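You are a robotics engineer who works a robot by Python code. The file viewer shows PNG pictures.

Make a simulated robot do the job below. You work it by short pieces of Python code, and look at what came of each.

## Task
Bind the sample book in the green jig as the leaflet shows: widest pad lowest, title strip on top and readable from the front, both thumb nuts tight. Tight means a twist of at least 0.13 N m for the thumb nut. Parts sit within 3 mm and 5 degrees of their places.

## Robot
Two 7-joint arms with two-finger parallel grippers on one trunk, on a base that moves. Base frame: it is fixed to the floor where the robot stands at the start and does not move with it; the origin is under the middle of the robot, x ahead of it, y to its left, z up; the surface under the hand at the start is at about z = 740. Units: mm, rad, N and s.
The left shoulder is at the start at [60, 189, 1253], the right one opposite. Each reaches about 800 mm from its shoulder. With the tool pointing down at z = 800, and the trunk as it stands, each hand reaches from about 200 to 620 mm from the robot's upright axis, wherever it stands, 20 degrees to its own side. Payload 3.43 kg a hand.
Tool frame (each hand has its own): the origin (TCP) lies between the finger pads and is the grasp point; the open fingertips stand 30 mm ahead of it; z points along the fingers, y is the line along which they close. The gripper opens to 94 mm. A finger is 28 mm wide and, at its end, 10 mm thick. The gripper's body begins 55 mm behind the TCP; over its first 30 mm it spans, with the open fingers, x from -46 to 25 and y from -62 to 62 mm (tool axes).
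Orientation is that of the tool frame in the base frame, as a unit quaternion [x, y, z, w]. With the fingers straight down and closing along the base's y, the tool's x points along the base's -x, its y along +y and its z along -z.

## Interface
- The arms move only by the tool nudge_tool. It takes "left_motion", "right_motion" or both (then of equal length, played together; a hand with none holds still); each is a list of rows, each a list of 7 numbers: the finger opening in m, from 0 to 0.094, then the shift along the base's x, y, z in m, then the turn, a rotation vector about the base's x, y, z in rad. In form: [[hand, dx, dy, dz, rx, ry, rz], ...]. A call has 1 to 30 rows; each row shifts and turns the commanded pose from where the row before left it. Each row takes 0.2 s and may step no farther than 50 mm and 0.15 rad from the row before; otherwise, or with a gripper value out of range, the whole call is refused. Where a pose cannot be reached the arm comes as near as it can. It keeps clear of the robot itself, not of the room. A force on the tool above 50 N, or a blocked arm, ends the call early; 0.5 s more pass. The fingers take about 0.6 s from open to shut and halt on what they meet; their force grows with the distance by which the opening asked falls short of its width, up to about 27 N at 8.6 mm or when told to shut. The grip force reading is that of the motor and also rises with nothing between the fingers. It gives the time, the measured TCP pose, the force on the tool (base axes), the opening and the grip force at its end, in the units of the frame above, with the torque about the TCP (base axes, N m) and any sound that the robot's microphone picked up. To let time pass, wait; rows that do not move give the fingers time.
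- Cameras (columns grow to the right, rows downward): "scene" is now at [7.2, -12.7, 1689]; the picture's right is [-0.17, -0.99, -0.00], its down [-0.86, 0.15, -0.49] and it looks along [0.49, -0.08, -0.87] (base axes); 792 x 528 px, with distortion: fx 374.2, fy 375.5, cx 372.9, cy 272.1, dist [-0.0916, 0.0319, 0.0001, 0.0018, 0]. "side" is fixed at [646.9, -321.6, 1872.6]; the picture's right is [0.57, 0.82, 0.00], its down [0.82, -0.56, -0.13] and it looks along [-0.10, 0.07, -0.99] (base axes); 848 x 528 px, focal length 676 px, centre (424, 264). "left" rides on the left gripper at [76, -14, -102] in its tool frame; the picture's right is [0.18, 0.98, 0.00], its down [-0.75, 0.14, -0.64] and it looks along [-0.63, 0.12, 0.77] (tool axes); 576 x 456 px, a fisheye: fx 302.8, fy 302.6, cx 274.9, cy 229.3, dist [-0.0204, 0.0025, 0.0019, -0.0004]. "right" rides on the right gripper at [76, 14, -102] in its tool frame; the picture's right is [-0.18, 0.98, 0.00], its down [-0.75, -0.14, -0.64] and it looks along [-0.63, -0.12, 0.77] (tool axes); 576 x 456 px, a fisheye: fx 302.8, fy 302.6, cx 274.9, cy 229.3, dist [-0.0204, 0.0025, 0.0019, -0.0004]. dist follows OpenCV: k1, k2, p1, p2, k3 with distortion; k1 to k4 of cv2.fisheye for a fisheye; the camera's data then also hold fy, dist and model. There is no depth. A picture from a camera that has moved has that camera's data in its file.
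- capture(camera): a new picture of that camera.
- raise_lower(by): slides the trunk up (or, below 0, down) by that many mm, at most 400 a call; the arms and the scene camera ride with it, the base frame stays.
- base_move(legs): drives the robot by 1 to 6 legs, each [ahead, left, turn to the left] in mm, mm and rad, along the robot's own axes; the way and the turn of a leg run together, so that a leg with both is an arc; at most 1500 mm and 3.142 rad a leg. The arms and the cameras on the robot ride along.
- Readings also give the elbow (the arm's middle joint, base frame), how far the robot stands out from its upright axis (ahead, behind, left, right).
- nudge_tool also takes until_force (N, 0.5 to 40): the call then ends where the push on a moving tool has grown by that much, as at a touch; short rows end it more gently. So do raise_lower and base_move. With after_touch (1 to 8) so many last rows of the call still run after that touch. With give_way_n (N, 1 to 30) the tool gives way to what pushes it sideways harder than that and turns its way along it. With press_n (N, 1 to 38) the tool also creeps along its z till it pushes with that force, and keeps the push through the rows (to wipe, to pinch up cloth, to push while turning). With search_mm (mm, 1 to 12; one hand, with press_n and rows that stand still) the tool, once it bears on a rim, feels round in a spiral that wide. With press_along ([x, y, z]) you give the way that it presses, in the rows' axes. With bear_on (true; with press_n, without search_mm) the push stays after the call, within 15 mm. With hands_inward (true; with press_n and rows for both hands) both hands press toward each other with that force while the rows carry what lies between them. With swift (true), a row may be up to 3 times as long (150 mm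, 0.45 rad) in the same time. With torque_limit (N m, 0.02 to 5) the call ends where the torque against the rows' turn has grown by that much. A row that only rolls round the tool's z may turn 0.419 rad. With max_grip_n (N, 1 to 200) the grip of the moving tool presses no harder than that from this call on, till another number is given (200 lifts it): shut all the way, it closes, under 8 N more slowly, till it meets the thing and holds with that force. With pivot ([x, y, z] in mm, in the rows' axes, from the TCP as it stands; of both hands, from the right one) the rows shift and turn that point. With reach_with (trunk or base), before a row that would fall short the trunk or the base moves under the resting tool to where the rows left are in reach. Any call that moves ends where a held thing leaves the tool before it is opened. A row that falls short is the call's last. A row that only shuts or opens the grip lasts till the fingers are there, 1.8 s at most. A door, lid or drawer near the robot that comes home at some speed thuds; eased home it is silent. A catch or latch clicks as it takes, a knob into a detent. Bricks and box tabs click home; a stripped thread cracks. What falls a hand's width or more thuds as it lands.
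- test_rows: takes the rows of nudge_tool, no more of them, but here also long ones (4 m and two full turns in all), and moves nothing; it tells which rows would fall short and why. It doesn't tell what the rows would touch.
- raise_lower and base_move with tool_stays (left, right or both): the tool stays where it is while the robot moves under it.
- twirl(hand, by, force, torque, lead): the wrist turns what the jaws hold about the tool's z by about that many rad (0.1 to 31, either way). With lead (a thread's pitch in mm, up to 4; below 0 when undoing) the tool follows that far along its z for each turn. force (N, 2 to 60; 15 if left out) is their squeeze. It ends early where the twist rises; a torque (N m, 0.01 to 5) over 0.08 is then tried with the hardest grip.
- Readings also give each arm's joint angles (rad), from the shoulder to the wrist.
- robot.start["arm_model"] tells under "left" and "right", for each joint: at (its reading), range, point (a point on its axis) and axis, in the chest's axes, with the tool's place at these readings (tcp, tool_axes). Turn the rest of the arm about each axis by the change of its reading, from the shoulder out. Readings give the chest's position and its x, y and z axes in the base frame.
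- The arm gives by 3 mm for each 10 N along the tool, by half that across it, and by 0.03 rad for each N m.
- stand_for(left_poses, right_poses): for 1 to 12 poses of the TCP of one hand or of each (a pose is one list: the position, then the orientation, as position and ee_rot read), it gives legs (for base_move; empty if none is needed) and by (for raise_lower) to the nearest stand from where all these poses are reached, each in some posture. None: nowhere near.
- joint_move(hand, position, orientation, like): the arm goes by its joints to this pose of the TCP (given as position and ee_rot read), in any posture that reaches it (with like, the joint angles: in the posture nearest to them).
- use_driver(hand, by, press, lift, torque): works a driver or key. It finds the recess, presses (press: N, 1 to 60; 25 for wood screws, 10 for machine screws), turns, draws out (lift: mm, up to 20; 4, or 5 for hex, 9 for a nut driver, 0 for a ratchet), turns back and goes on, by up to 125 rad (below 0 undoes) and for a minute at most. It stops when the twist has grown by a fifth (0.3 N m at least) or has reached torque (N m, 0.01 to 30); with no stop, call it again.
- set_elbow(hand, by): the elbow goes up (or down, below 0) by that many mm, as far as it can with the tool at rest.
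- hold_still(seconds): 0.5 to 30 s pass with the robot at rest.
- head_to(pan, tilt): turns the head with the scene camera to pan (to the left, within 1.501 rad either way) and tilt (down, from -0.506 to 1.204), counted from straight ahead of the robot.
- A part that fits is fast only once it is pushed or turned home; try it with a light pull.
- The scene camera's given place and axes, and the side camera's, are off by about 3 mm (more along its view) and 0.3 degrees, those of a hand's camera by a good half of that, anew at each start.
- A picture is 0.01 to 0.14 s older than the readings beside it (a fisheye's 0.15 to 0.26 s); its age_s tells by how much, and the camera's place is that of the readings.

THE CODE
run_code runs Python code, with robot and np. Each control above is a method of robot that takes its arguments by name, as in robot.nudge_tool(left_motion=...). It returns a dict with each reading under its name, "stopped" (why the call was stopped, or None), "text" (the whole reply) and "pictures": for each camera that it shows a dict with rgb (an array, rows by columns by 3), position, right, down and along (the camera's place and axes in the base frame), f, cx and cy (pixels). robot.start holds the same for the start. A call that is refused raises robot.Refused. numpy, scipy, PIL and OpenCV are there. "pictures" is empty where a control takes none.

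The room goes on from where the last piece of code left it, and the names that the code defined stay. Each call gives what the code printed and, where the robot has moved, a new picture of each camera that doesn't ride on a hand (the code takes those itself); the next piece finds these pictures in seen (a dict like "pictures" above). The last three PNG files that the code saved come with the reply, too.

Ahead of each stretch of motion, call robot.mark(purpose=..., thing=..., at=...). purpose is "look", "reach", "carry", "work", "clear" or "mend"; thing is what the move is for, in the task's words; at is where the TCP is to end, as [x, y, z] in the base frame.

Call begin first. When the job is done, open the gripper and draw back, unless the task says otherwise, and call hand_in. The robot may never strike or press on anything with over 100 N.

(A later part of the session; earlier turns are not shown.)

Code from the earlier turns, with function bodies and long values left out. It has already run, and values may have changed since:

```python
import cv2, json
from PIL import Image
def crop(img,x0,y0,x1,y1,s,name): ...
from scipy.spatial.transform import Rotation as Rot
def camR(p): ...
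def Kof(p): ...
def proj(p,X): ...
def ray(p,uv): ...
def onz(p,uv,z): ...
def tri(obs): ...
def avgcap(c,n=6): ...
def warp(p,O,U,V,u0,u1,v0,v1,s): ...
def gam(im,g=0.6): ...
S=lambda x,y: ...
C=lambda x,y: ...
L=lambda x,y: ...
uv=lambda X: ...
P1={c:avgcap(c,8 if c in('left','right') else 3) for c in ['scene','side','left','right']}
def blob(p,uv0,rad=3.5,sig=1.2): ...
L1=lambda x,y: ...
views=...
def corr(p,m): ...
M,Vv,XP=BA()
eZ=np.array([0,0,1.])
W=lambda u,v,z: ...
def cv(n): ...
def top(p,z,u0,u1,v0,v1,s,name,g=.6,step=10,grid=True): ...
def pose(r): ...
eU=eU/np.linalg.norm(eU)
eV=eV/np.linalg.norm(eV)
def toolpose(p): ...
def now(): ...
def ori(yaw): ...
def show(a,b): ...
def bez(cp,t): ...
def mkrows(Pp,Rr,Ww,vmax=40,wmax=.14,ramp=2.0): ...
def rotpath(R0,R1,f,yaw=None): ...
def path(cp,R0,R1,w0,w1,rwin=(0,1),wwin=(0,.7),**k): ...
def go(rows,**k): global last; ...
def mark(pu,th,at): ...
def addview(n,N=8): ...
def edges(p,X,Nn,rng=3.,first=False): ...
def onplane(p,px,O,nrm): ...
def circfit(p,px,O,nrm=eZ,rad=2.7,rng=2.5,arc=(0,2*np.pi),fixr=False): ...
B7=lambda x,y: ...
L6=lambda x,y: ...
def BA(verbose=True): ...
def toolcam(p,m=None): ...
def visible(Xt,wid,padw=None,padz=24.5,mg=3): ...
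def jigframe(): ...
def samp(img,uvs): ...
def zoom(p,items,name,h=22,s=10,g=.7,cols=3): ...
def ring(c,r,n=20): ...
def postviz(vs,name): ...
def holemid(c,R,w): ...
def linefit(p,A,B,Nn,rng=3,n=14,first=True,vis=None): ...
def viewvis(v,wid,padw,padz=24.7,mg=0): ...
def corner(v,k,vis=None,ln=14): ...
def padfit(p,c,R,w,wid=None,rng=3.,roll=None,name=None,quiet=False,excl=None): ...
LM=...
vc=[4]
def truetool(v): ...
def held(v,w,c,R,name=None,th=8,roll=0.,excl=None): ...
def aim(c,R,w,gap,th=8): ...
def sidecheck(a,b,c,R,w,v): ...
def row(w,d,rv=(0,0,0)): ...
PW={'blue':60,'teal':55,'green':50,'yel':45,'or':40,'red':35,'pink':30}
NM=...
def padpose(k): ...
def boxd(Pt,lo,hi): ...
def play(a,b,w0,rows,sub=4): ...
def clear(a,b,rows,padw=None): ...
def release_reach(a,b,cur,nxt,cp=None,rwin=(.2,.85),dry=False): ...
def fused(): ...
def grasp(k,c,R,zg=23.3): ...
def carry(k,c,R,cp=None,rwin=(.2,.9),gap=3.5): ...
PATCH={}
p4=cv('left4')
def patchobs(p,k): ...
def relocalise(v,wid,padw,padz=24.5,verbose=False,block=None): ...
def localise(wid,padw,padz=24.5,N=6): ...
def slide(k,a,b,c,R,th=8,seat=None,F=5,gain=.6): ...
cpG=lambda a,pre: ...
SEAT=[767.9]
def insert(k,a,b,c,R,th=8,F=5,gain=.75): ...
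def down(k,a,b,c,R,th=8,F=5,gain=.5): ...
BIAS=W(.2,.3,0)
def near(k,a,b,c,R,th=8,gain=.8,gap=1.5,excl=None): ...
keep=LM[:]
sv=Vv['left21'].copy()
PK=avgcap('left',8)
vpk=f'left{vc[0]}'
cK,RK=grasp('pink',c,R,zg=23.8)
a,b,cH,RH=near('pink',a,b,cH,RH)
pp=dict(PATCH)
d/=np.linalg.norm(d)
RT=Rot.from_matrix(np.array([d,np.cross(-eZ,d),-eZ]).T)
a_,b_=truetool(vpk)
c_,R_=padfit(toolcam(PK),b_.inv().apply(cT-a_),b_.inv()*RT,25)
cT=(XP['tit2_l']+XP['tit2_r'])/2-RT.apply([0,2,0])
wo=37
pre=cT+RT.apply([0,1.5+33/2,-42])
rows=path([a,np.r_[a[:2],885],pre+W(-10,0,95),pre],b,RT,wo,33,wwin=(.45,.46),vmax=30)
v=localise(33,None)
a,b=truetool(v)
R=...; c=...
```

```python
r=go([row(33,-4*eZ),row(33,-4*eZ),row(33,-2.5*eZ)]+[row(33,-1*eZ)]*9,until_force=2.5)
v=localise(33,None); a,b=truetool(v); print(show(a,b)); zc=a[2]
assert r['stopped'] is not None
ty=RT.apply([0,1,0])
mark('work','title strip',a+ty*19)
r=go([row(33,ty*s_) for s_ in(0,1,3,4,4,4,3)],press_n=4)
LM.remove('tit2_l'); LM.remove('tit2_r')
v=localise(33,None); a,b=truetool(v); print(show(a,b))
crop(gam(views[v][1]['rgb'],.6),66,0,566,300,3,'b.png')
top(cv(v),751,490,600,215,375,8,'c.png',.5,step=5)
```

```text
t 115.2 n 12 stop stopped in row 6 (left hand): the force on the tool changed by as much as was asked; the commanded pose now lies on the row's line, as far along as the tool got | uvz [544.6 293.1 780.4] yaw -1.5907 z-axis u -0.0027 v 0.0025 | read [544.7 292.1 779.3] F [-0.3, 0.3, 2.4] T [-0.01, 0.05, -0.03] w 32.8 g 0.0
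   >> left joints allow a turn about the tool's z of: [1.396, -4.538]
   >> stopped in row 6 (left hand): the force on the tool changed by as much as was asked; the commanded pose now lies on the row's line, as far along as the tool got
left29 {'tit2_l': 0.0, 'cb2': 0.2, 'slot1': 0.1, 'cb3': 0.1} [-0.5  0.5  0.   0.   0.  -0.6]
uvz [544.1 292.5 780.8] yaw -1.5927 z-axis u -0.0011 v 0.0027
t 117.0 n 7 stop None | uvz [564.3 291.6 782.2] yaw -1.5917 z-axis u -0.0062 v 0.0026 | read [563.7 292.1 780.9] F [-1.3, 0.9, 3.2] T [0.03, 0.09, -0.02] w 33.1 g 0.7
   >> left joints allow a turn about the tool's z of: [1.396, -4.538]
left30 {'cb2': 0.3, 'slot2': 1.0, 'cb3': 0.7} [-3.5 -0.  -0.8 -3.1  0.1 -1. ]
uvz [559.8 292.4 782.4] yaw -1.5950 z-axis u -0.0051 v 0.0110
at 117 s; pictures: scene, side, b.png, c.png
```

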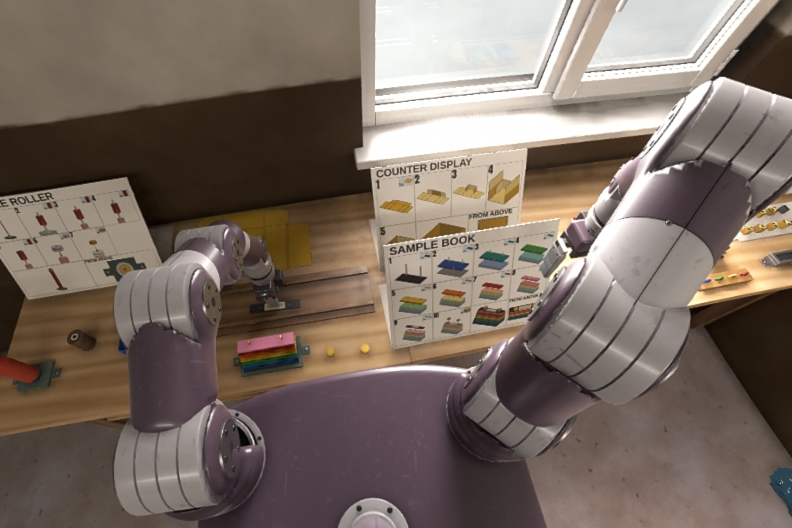

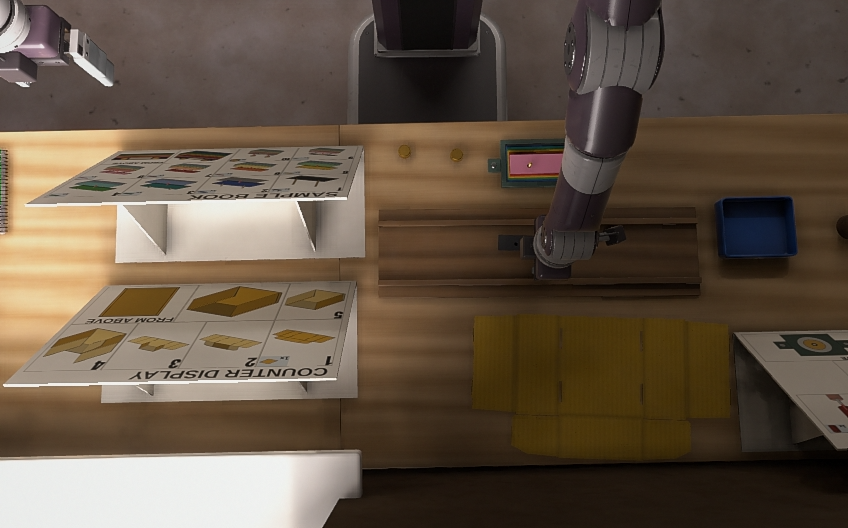

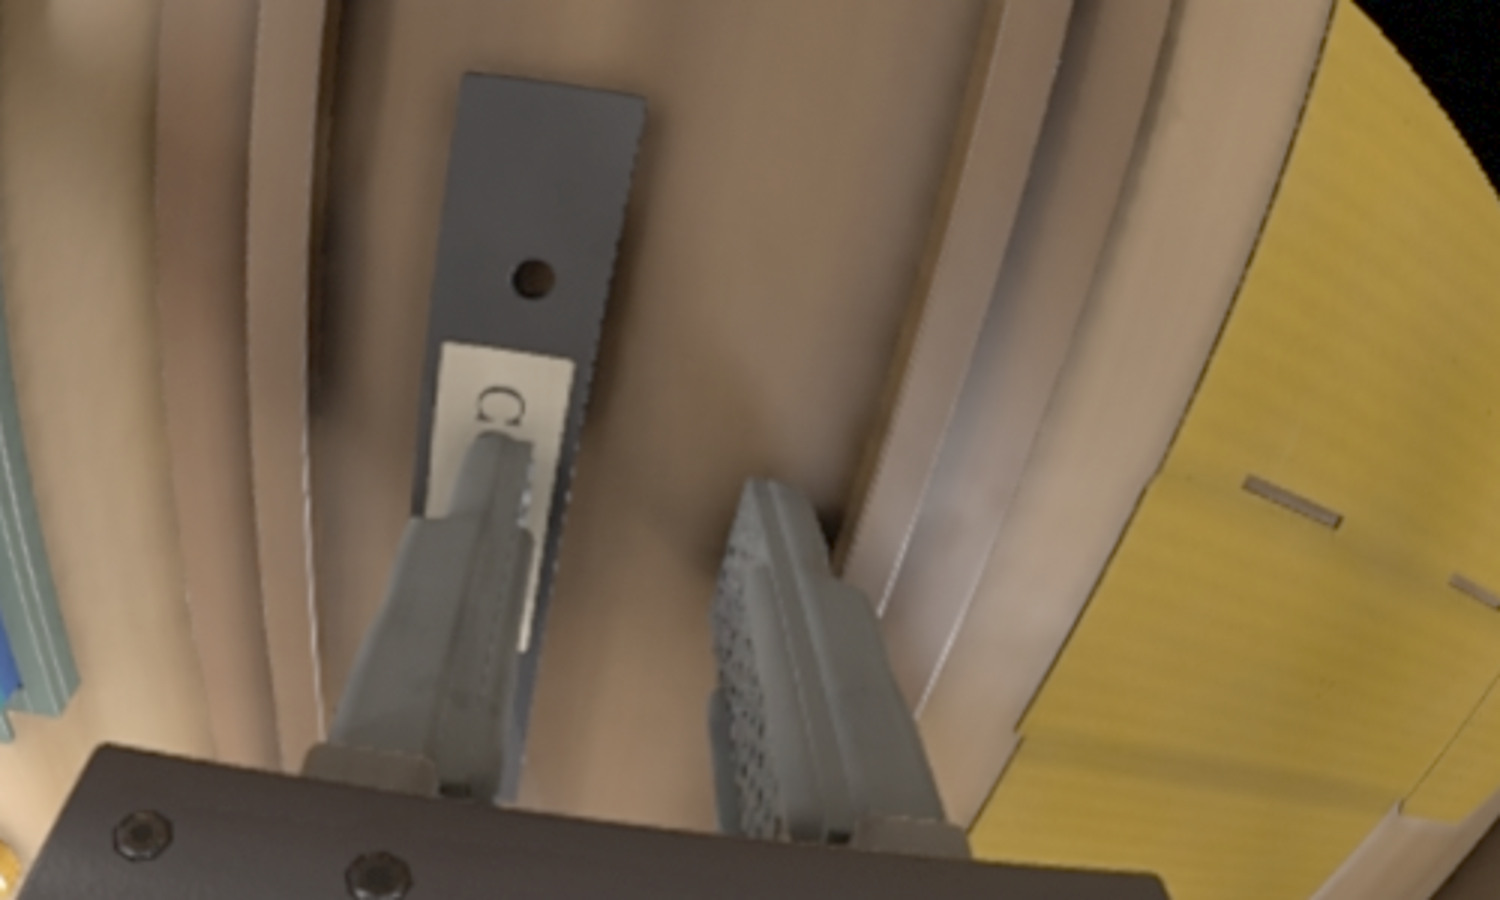

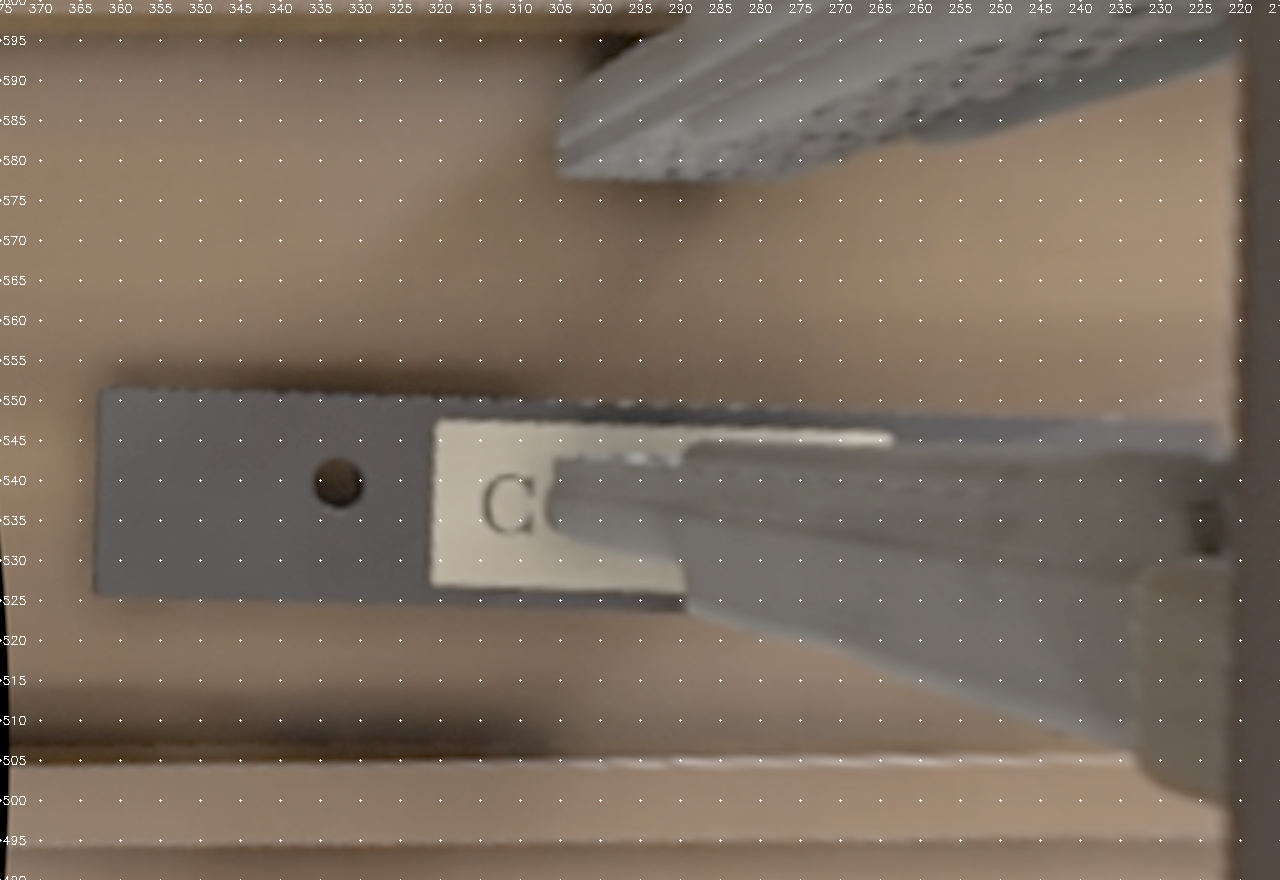

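```python
tg=a+ty*(-23.1)+eZ*1.5
mark('reach','title strip',tg-eZ*5+eU*3)
r=go([row(33,eZ*3.5),row(33,eZ*2-ty*7),row(33,-ty*11),row(33,-ty*5.1-eZ*3)])
ptv=avgcap('left',8); pt=toolcam(ptv)
exT=lambda A,tag:(tag<2)&(np.abs(A[:,0])<31)
c,R=padfit(pt,np.array([0,0,32.5]),Rot.identity(),26,wid=33,roll=0,name='b.png',excl=exT,rng=4)
im=gam(warp(pt,[0,0,c[2]],[-1,0,0],[0,-1,0],-80,80,-45,45,8),.5).copy()
for x in range(-80,81,5):
    for y in range(-45,46,5): cv2.circle(im,((x+80)*8,(y+45)*8),1,(255,0,0) if x==0 or y==0 else (255,255,255),-1)
Image.fromarray(im).save('c.png')
```

```text
t 118.2 n 4 stop None | uvz [539.1 294.4 781.3] yaw -1.5907 z-axis u -0.0019 v 0.0040 | read [538.7 293.1 781.2] F [-0.6, 0.8, -0.1] T [0.04, -0.02, -0.02] w 33.0 g 0.1
   >> left joints allow a turn about the tool's z of: [1.396, -4.538]
padfit c [-1.09 -0.66 30.29] rv [-0.      0.0193  0.0026] eb -0.21 hr 3.28 n 121 mad 0.15
at 118 s; pictures: scene, side, b.png, c.png
```

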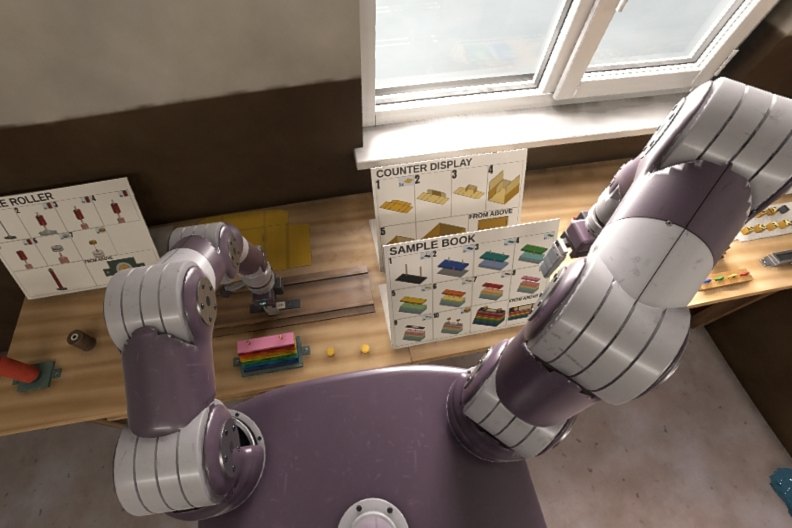

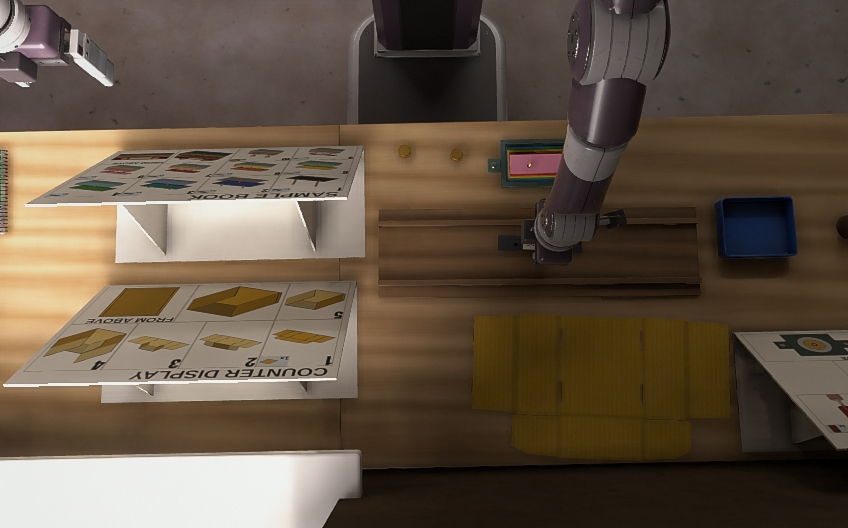

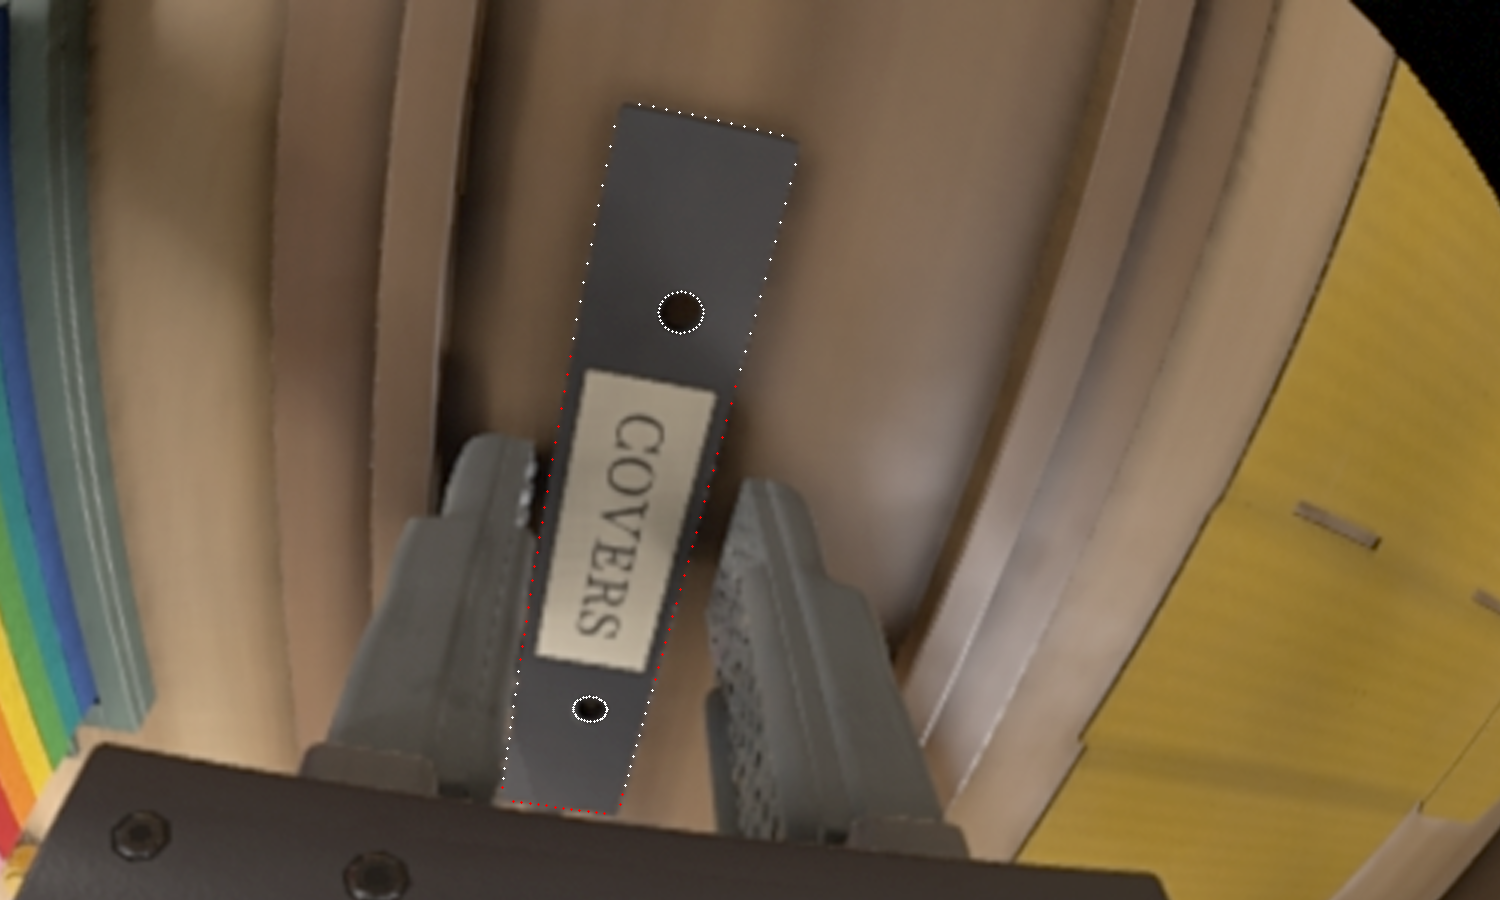

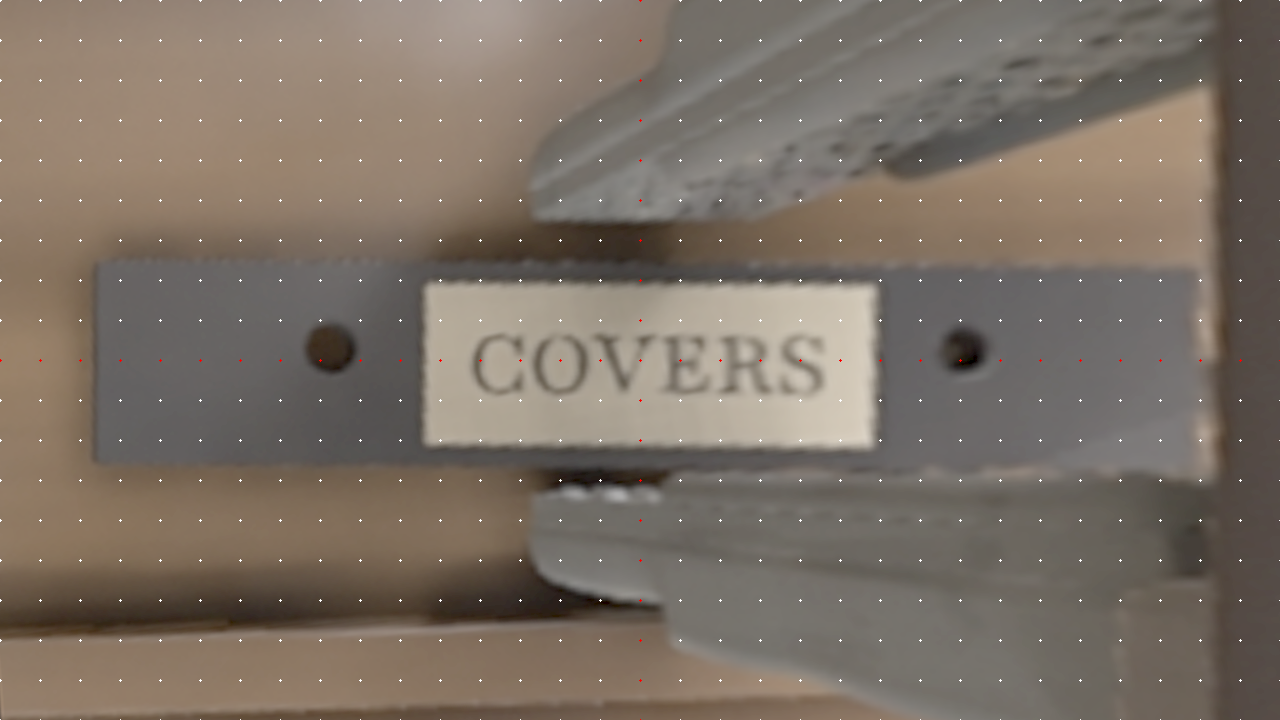

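```python
r=go([row(33,-1.3*eZ-ty*.3)]+[row(33,-1*eZ)]*7,until_force=2)
ptv=avgcap('left',4)
c,R=padfit(toolcam(ptv),np.array([-1,-.4,26.5]),Rot.identity(),26,wid=33,roll=0,excl=exT,rng=4)
if c[2]<27.5:
    r=go([row(0,[0,0,0])])
    ptv=avgcap('left',8)
    cK,RK=padfit(toolcam(ptv),np.array([c[0],.4,c[2]]),Rot.identity(),26,wid=26,roll=0,name='b.png',excl=exT,rng=4)
    padfit(toolcam(ptv),cK,RK,26,wid=26,roll=0,excl=lambda A,tag:exT(A,tag)|(tag==2),rng=3)
```

```text
t 120.1 n 8 stop stopped in row 7 (left hand): the force on the tool changed by as much as was asked; the commanded pose now lies on the row's line, as far along as the tool got | uvz [540.  292.9 776.3] yaw -1.5921 z-axis u -0.0023 v 0.0046 | read [539.  292.  775.8] F [-0.2, 1.0, 1.0] T [-0.02, -0.03, 0.0] w 32.4 g 0.0
   >> left joints allow a turn about the tool's z of: [1.396, -4.538]
   >> stopped in row 7 (left hand): the force on the tool changed by as much as was asked; the commanded pose now lies on the row's line, as far along as the tool got
padfit c [-1.58 -0.12 28.48] rv [-0.     -0.0278  0.0105] eb 0.24 hr 3.36 n 118 mad 0.16
at 120 s; pictures: scene, side
```

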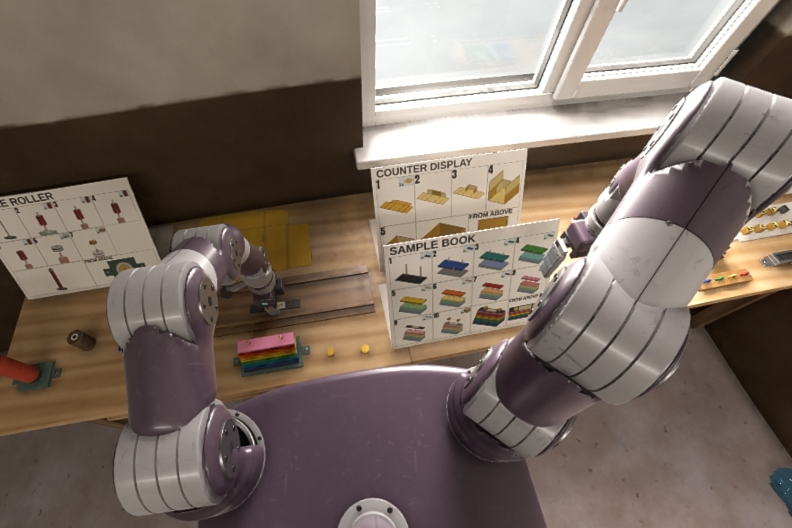

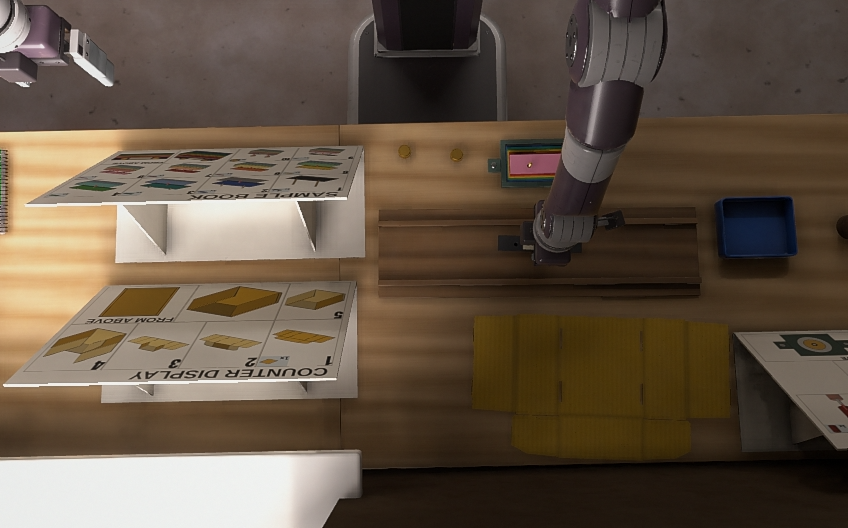

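```python
r=go([row(0,[0,0,0])])
def stripfit(pt,c,z=26.2,name='c.png'):
    O=np.array([0,0,z]); H=[]
    for s_ in(1,-1):
        q,cc,rad,sd=circfit(pt,proj(pt,np.array([c[0]+40*s_,c[1]+2,z])),O,rad=3.25,rng=2); H.append(cc); print('hole',cc.round(2),round(rad,2),round(sd,2))
    ex,ey=np.array([1.,0,0]),np.array([0,1.,0]); C0=np.array([c[0],c[1],z])
    xe=[s_*(28.7+linefit(pt,C0+ex*28.7*s_-ey*3,C0+ex*28.7*s_+ey*8,ex*s_,rng=4,first=False))+c[0] for s_ in(1,-1)]
    ye=[s_*(10.5+linefit(pt,C0+ey*10.5*s_+ex*x0,C0+ey*10.5*s_+ex*x1,ey*s_,rng=2.5,first=False))+c[1] for s_,x0,x1 in((1,12,27),(-1,12,27),(1,-27,-12))]
    print('label x',np.round(xe,2),'y',np.round(ye,2),'spacing',np.linalg.norm(H[0]-H[1]).round(2))
    im=gam(warp(pt,O,[-1,0,0],[0,-1,0],-80,80,-30,30,9),.5).copy()
    for h in H: cv2.circle(im,(int((80-h[0])*9),int((30-h[1])*9)),29,(255,0,0),1)
    Image.fromarray(im).save(name)
    return H,xe,ye
ptv=avgcap('left',10); H,xe,ye=stripfit(toolcam(ptv),np.array([-.6,.4]))
```

```text
t 120.6 n 1 stop None | uvz [540.1 293.4 776.5] yaw -1.5921 z-axis u -0.0033 v 0.0053 | read [539.  292.5 775.9] F [-1.1, -0.7, 0.2] T [0.01, -0.03, 0.06] w 24.9 g 26.4
   >> left joints allow a turn about the tool's z of: [1.396, -4.538]
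hole [39.    2.54 26.2 ] 3.34 0.08
hole [-41.38   2.53  26.2 ] 3.16 0.16
label x [ 26.85 -29.66] y [10.59 -9.47 10.49] spacing 80.38
at 121 s; pictures: scene, side, c.png
```

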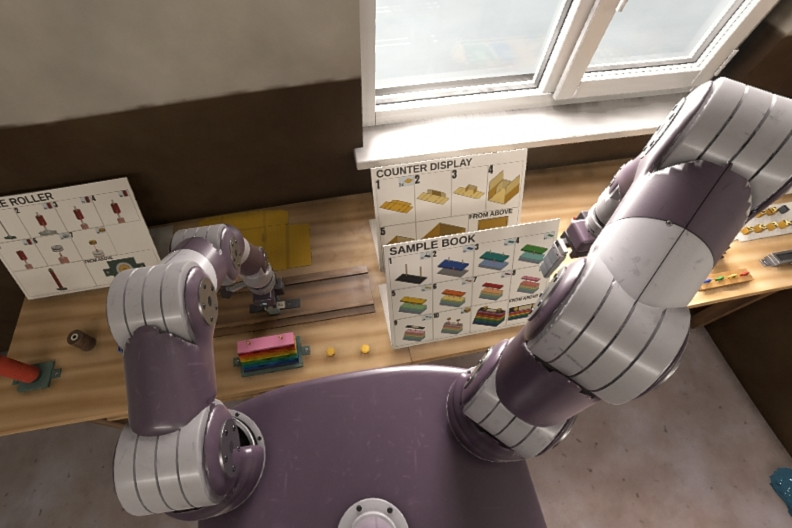

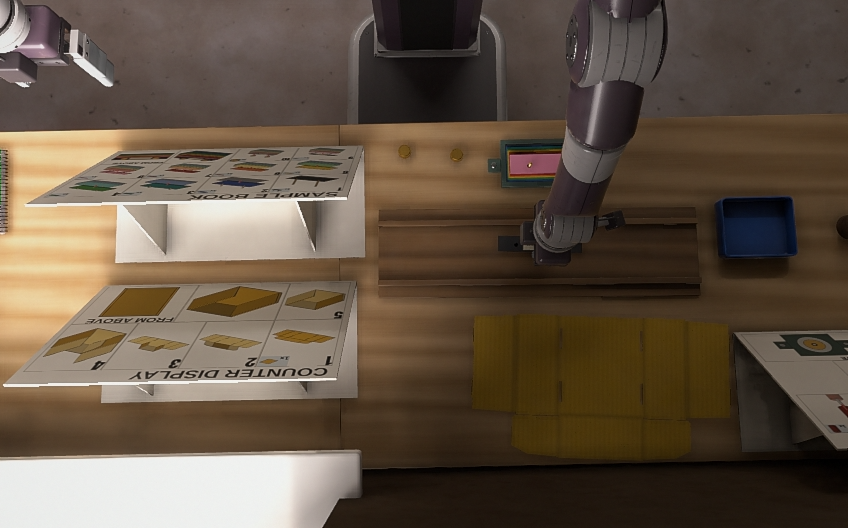

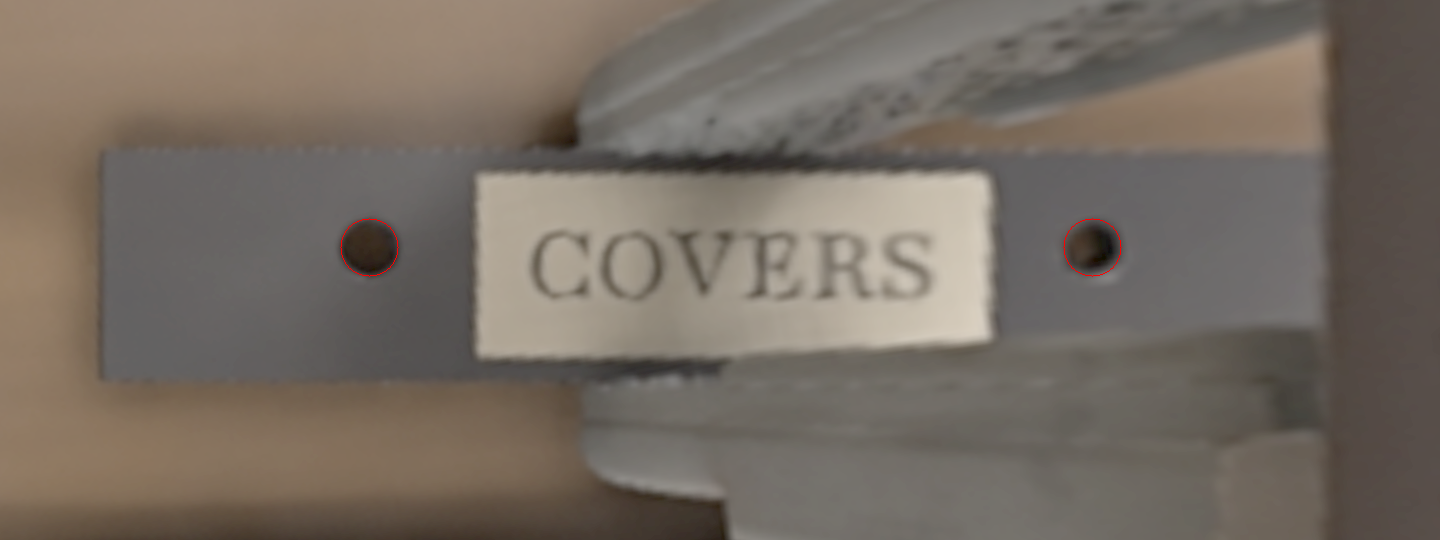

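```python
cK=np.array([-1.05,.52,25.9]); RK=Rot.from_rotvec([0,-.002,0])
a,b=fused(); tg,Rt=aim(cK,RK,26,4.5,4); tg=tg+BIAS
rows=path([a,np.r_[a[:2],860],np.r_[(.6*a+.4*tg)[:2],885],np.r_[tg[:2],885],tg],b,Rt,0,0,rwin=(.2,.9),vmax=24,ramp=2.5)
assert clear(a,b,rows[:-2],26)>5
mark('carry','title strip',np.r_[tg[:2],811.6+25.9]); r=go(rows)
def stripcheck():
    v=localise(25,26,26,N=8); a,b=truetool(v); print(show(a,b))
    H,xe,ye=stripfit(toolcam(views[v][1]),cK)
    for s_,kk in((1,'postL_top'),(-1,'postR_top')):
        h=a+b.apply(cK+RK.apply([40*s_,2,4])); print(kk,'hole-post uvz',np.round([(h-XP[kk])@e for e in(eU,eV,eZ)],2))
    crop(gam(views[v][1]['rgb'],.7),66,0,566,300,3,'b.png'); sidecheck(a,b,cK,RK,26,v)
    return a,b,xe
a,b,xe=stripcheck()
if abs(xe[0]-26.85)<.5 and abs(xe[1]+29.66)<.6:
    tg,Rt=aim(cK,RK,26,1.5,4); d=(tg+BIAS-a)*[.8,.8,1]; rv=(Rt*b.inv()).as_rotvec()*[.3,.3,.5]
    r=go([row(0,d*[.6,.6,.4],rv*.6),row(0,d*[.4,.4,.6],rv*.4)])
    a,b,xe=stripcheck()
```

```text
clearance hand-posts 29.4  leaflet 234.8  load-posts 15.1
t 123.3 n 11 stop None | uvz [418.1 309.9 856.9] yaw -1.5558 z-axis u 0.0044 v -0.0017 | read [418.  310.1 857.1] F [-0.5, -0.2, -1.0] T [-0.01, -0.01, -0.03] w 24.9 g 27.4
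   >> left joints allow a turn about the tool's z of: [4.189, -6.283]
left31 {'jo_bl': 0.2, 'tab_b': 0.3, 'cb1': 0.0, 'cb2': 0.1, 'slot1': 0.0, 'slot2': 0.0, 'cb3': 0.1, 'ji_fl': 0.1, 'tab_f': 0.2} [ 0.3  0.4  0.2  0.2  0.1 -0.2]
uvz [418.5 309.4 857.1] yaw -1.5567 z-axis u 0.0048 v -0.0021
hole [38.6   2.62 26.2 ] 3.09 0.34
hole [-41.42   2.53  26.2 ] 3.22 0.33
label x [ 26.86 -29.67] y [10.47 -9.57 10.47] spacing 80.03
postL_top hole-post uvz [0.92 0.29 5.67]
postR_top hole-post uvz [0.09 0.27 6.  ]
side hole R [421.9 268.8 831.3] [421.7 268.4 831.3]
t 124.0 n 2 stop None | uvz [419.8 308.8 852.3] yaw -1.5489 z-axis u 0.0033 v -0.0005 | read [417.8 309.5 852.7] F [0.2, 0.0, 0.2] T [0.0, -0.04, 0.01] w 24.9 g 27.0
   >> left joints allow a turn about the tool's z of: [4.189, -6.283]
left32 {'jo_bl': 0.2, 'tab_b': 0.3, 'cb1': 0.1, 'cb2': 0.0, 'slot1': 0.1, 'slot2': 0.1, 'cb3': 0.3, 'ji_fl': 0.1, 'tab_f': 0.1} [-0.9  0.9 -2.5 -0.1  0.2  0.1]
uvz [418.4 309.7 855.3] yaw -1.5489 z-axis u 0.0027 v -0.0003
hole [38.75  2.41 26.2 ] 3.28 0.35
hole [-41.43   2.54  26.2 ] 3.23 0.34
label x [ 26.86 -29.67] y [10.47 -9.57 10.48] spacing 80.18
postL_top hole-post uvz [0.52 0.56 3.96]
postR_top hole-post uvz [0.31 0.55 4.16]
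side hole R [422.7 267.5 829.5] [421.9 268.7 829.5]
at 124 s; pictures: scene, side, c.png, b.png, a.png
```

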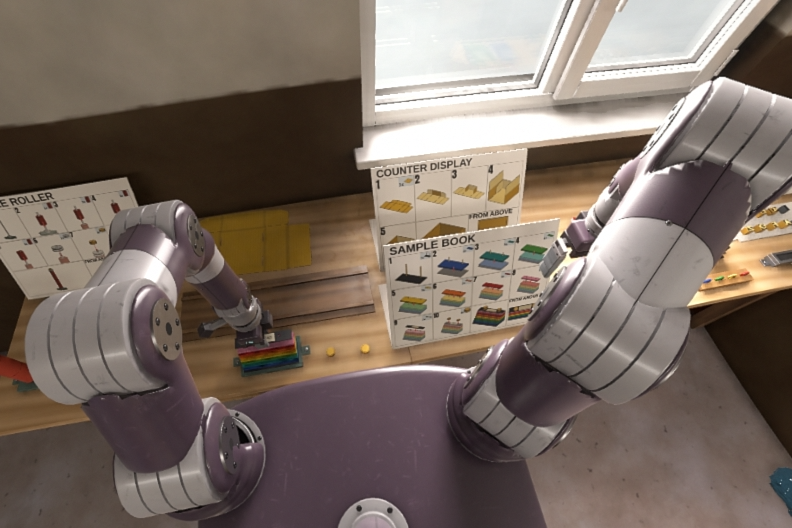

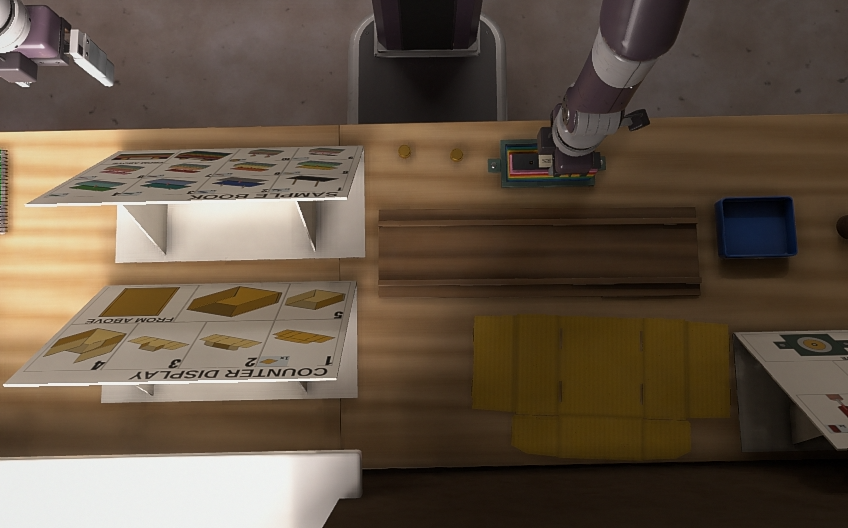

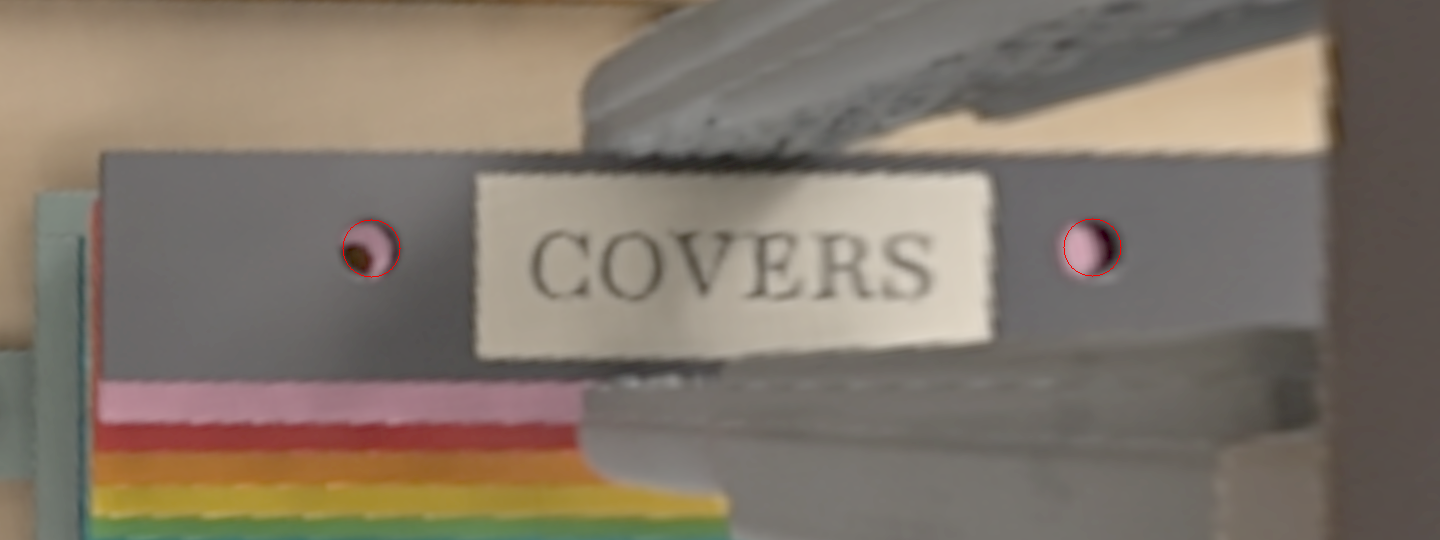

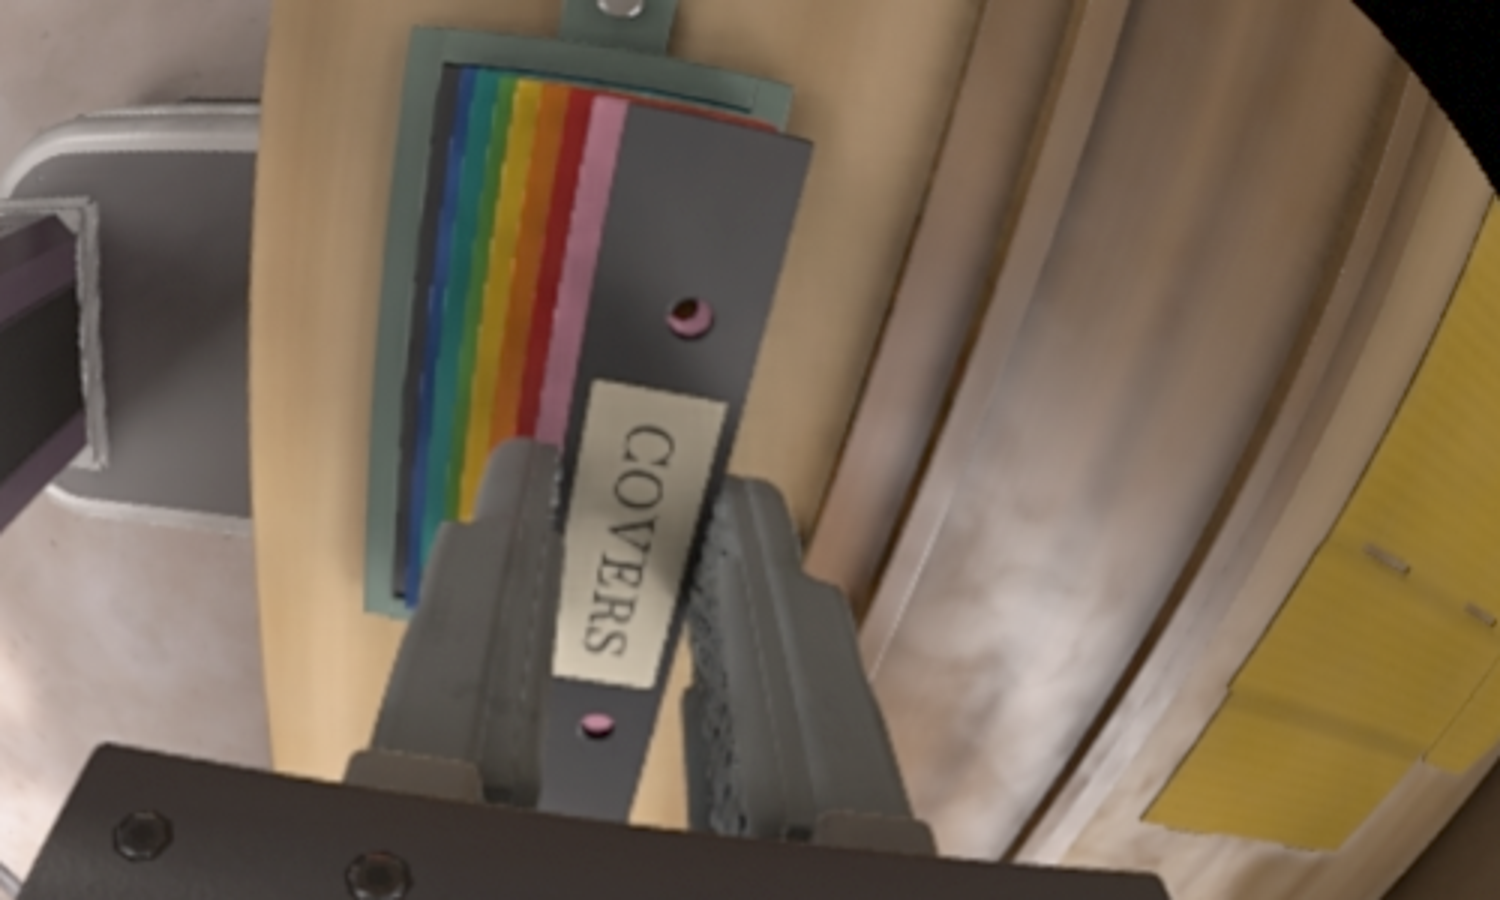

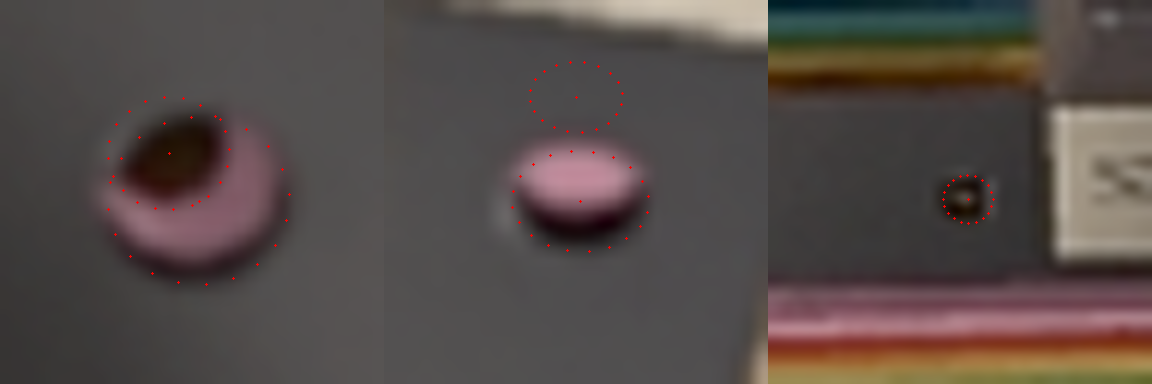

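```python
a,b=down('tit',a-eZ*.8,b,cK,RK,th=4,F=4,gain=.7)
N1=tri([(cv('side0'),S(381,152)),(cv('left3'),L1(224,420)),(cv('left1'),L1(498,42)),(cv('left0'),L6(617,347))]); N2=tri([(cv('side0'),S(152,136)),(cv('left3'),L1(154,543)),(cv('left1'),L1(342,32)),(cv('left0'),L6(394,149))])
print(uv(N1[0]),N1[1],uv(N2[0]),N2[1])
NP=[N1[0],N2[0]]
zoom(None,[(n_,ring(n_,10),pp) for n_ in NP for pp in(cv('left3'),cv('left1'),P1['right'])],'a.png',h=18,s=13)
crop(P1['right']['rgb'],270,50,440,120,9,'c.png').rotate(180).save('c.png')
```

```text
t 126.8 n 13 stop stopped in row 12 (left hand): the force on the tool changed by as much as was asked; the commanded pose now lies on the row's line, as far along as the tool got | uvz [419.8 309.  838. ] yaw -1.5471 z-axis u 0.0031 v -0.0007 | read [418.9 309.1 837.8] F [0.1, 0.3, -1.3] T [0.0, -0.03, -0.04] w 24.9 g 27.1
   >> left joints allow a turn about the tool's z of: [4.189, -6.283]
   >> stopped in row 12 (left hand): the force on the tool changed by as much as was asked; the commanded pose now lies on the row's line, as far along as the tool got
left33 {'cb2': 0.2, 'slot1': 0.2, 'cb3': 0.0, 'ji_fl': 0.1} [-0.7 -0.  -0.5 -0.3  0.3 -0.1]
tool uvz [418.8 309.3 838.4] yaw -1.5477 z-axis u 0.0025 v -0.0001 top 812.5 expected 811.6
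postL_top hole-post uvz [  0.85   0.19 -12.93]
postR_top hole-post uvz [  0.74   0.19 -12.75]
[386.3 154.  753.4] [array([0.1, 0. ]), array([-0.6,  0.5]), array([0.1, 0.7]), array([ 0.5, -0.4])] [380.2  66.2 753.6] [array([0.3, 0.1]), array([0.6, 1. ]), array([-0.2, -0.6]), array([ 0.4, -0.2])]
at 127 s; pictures: scene, side, b.png, a.png, c.png
```

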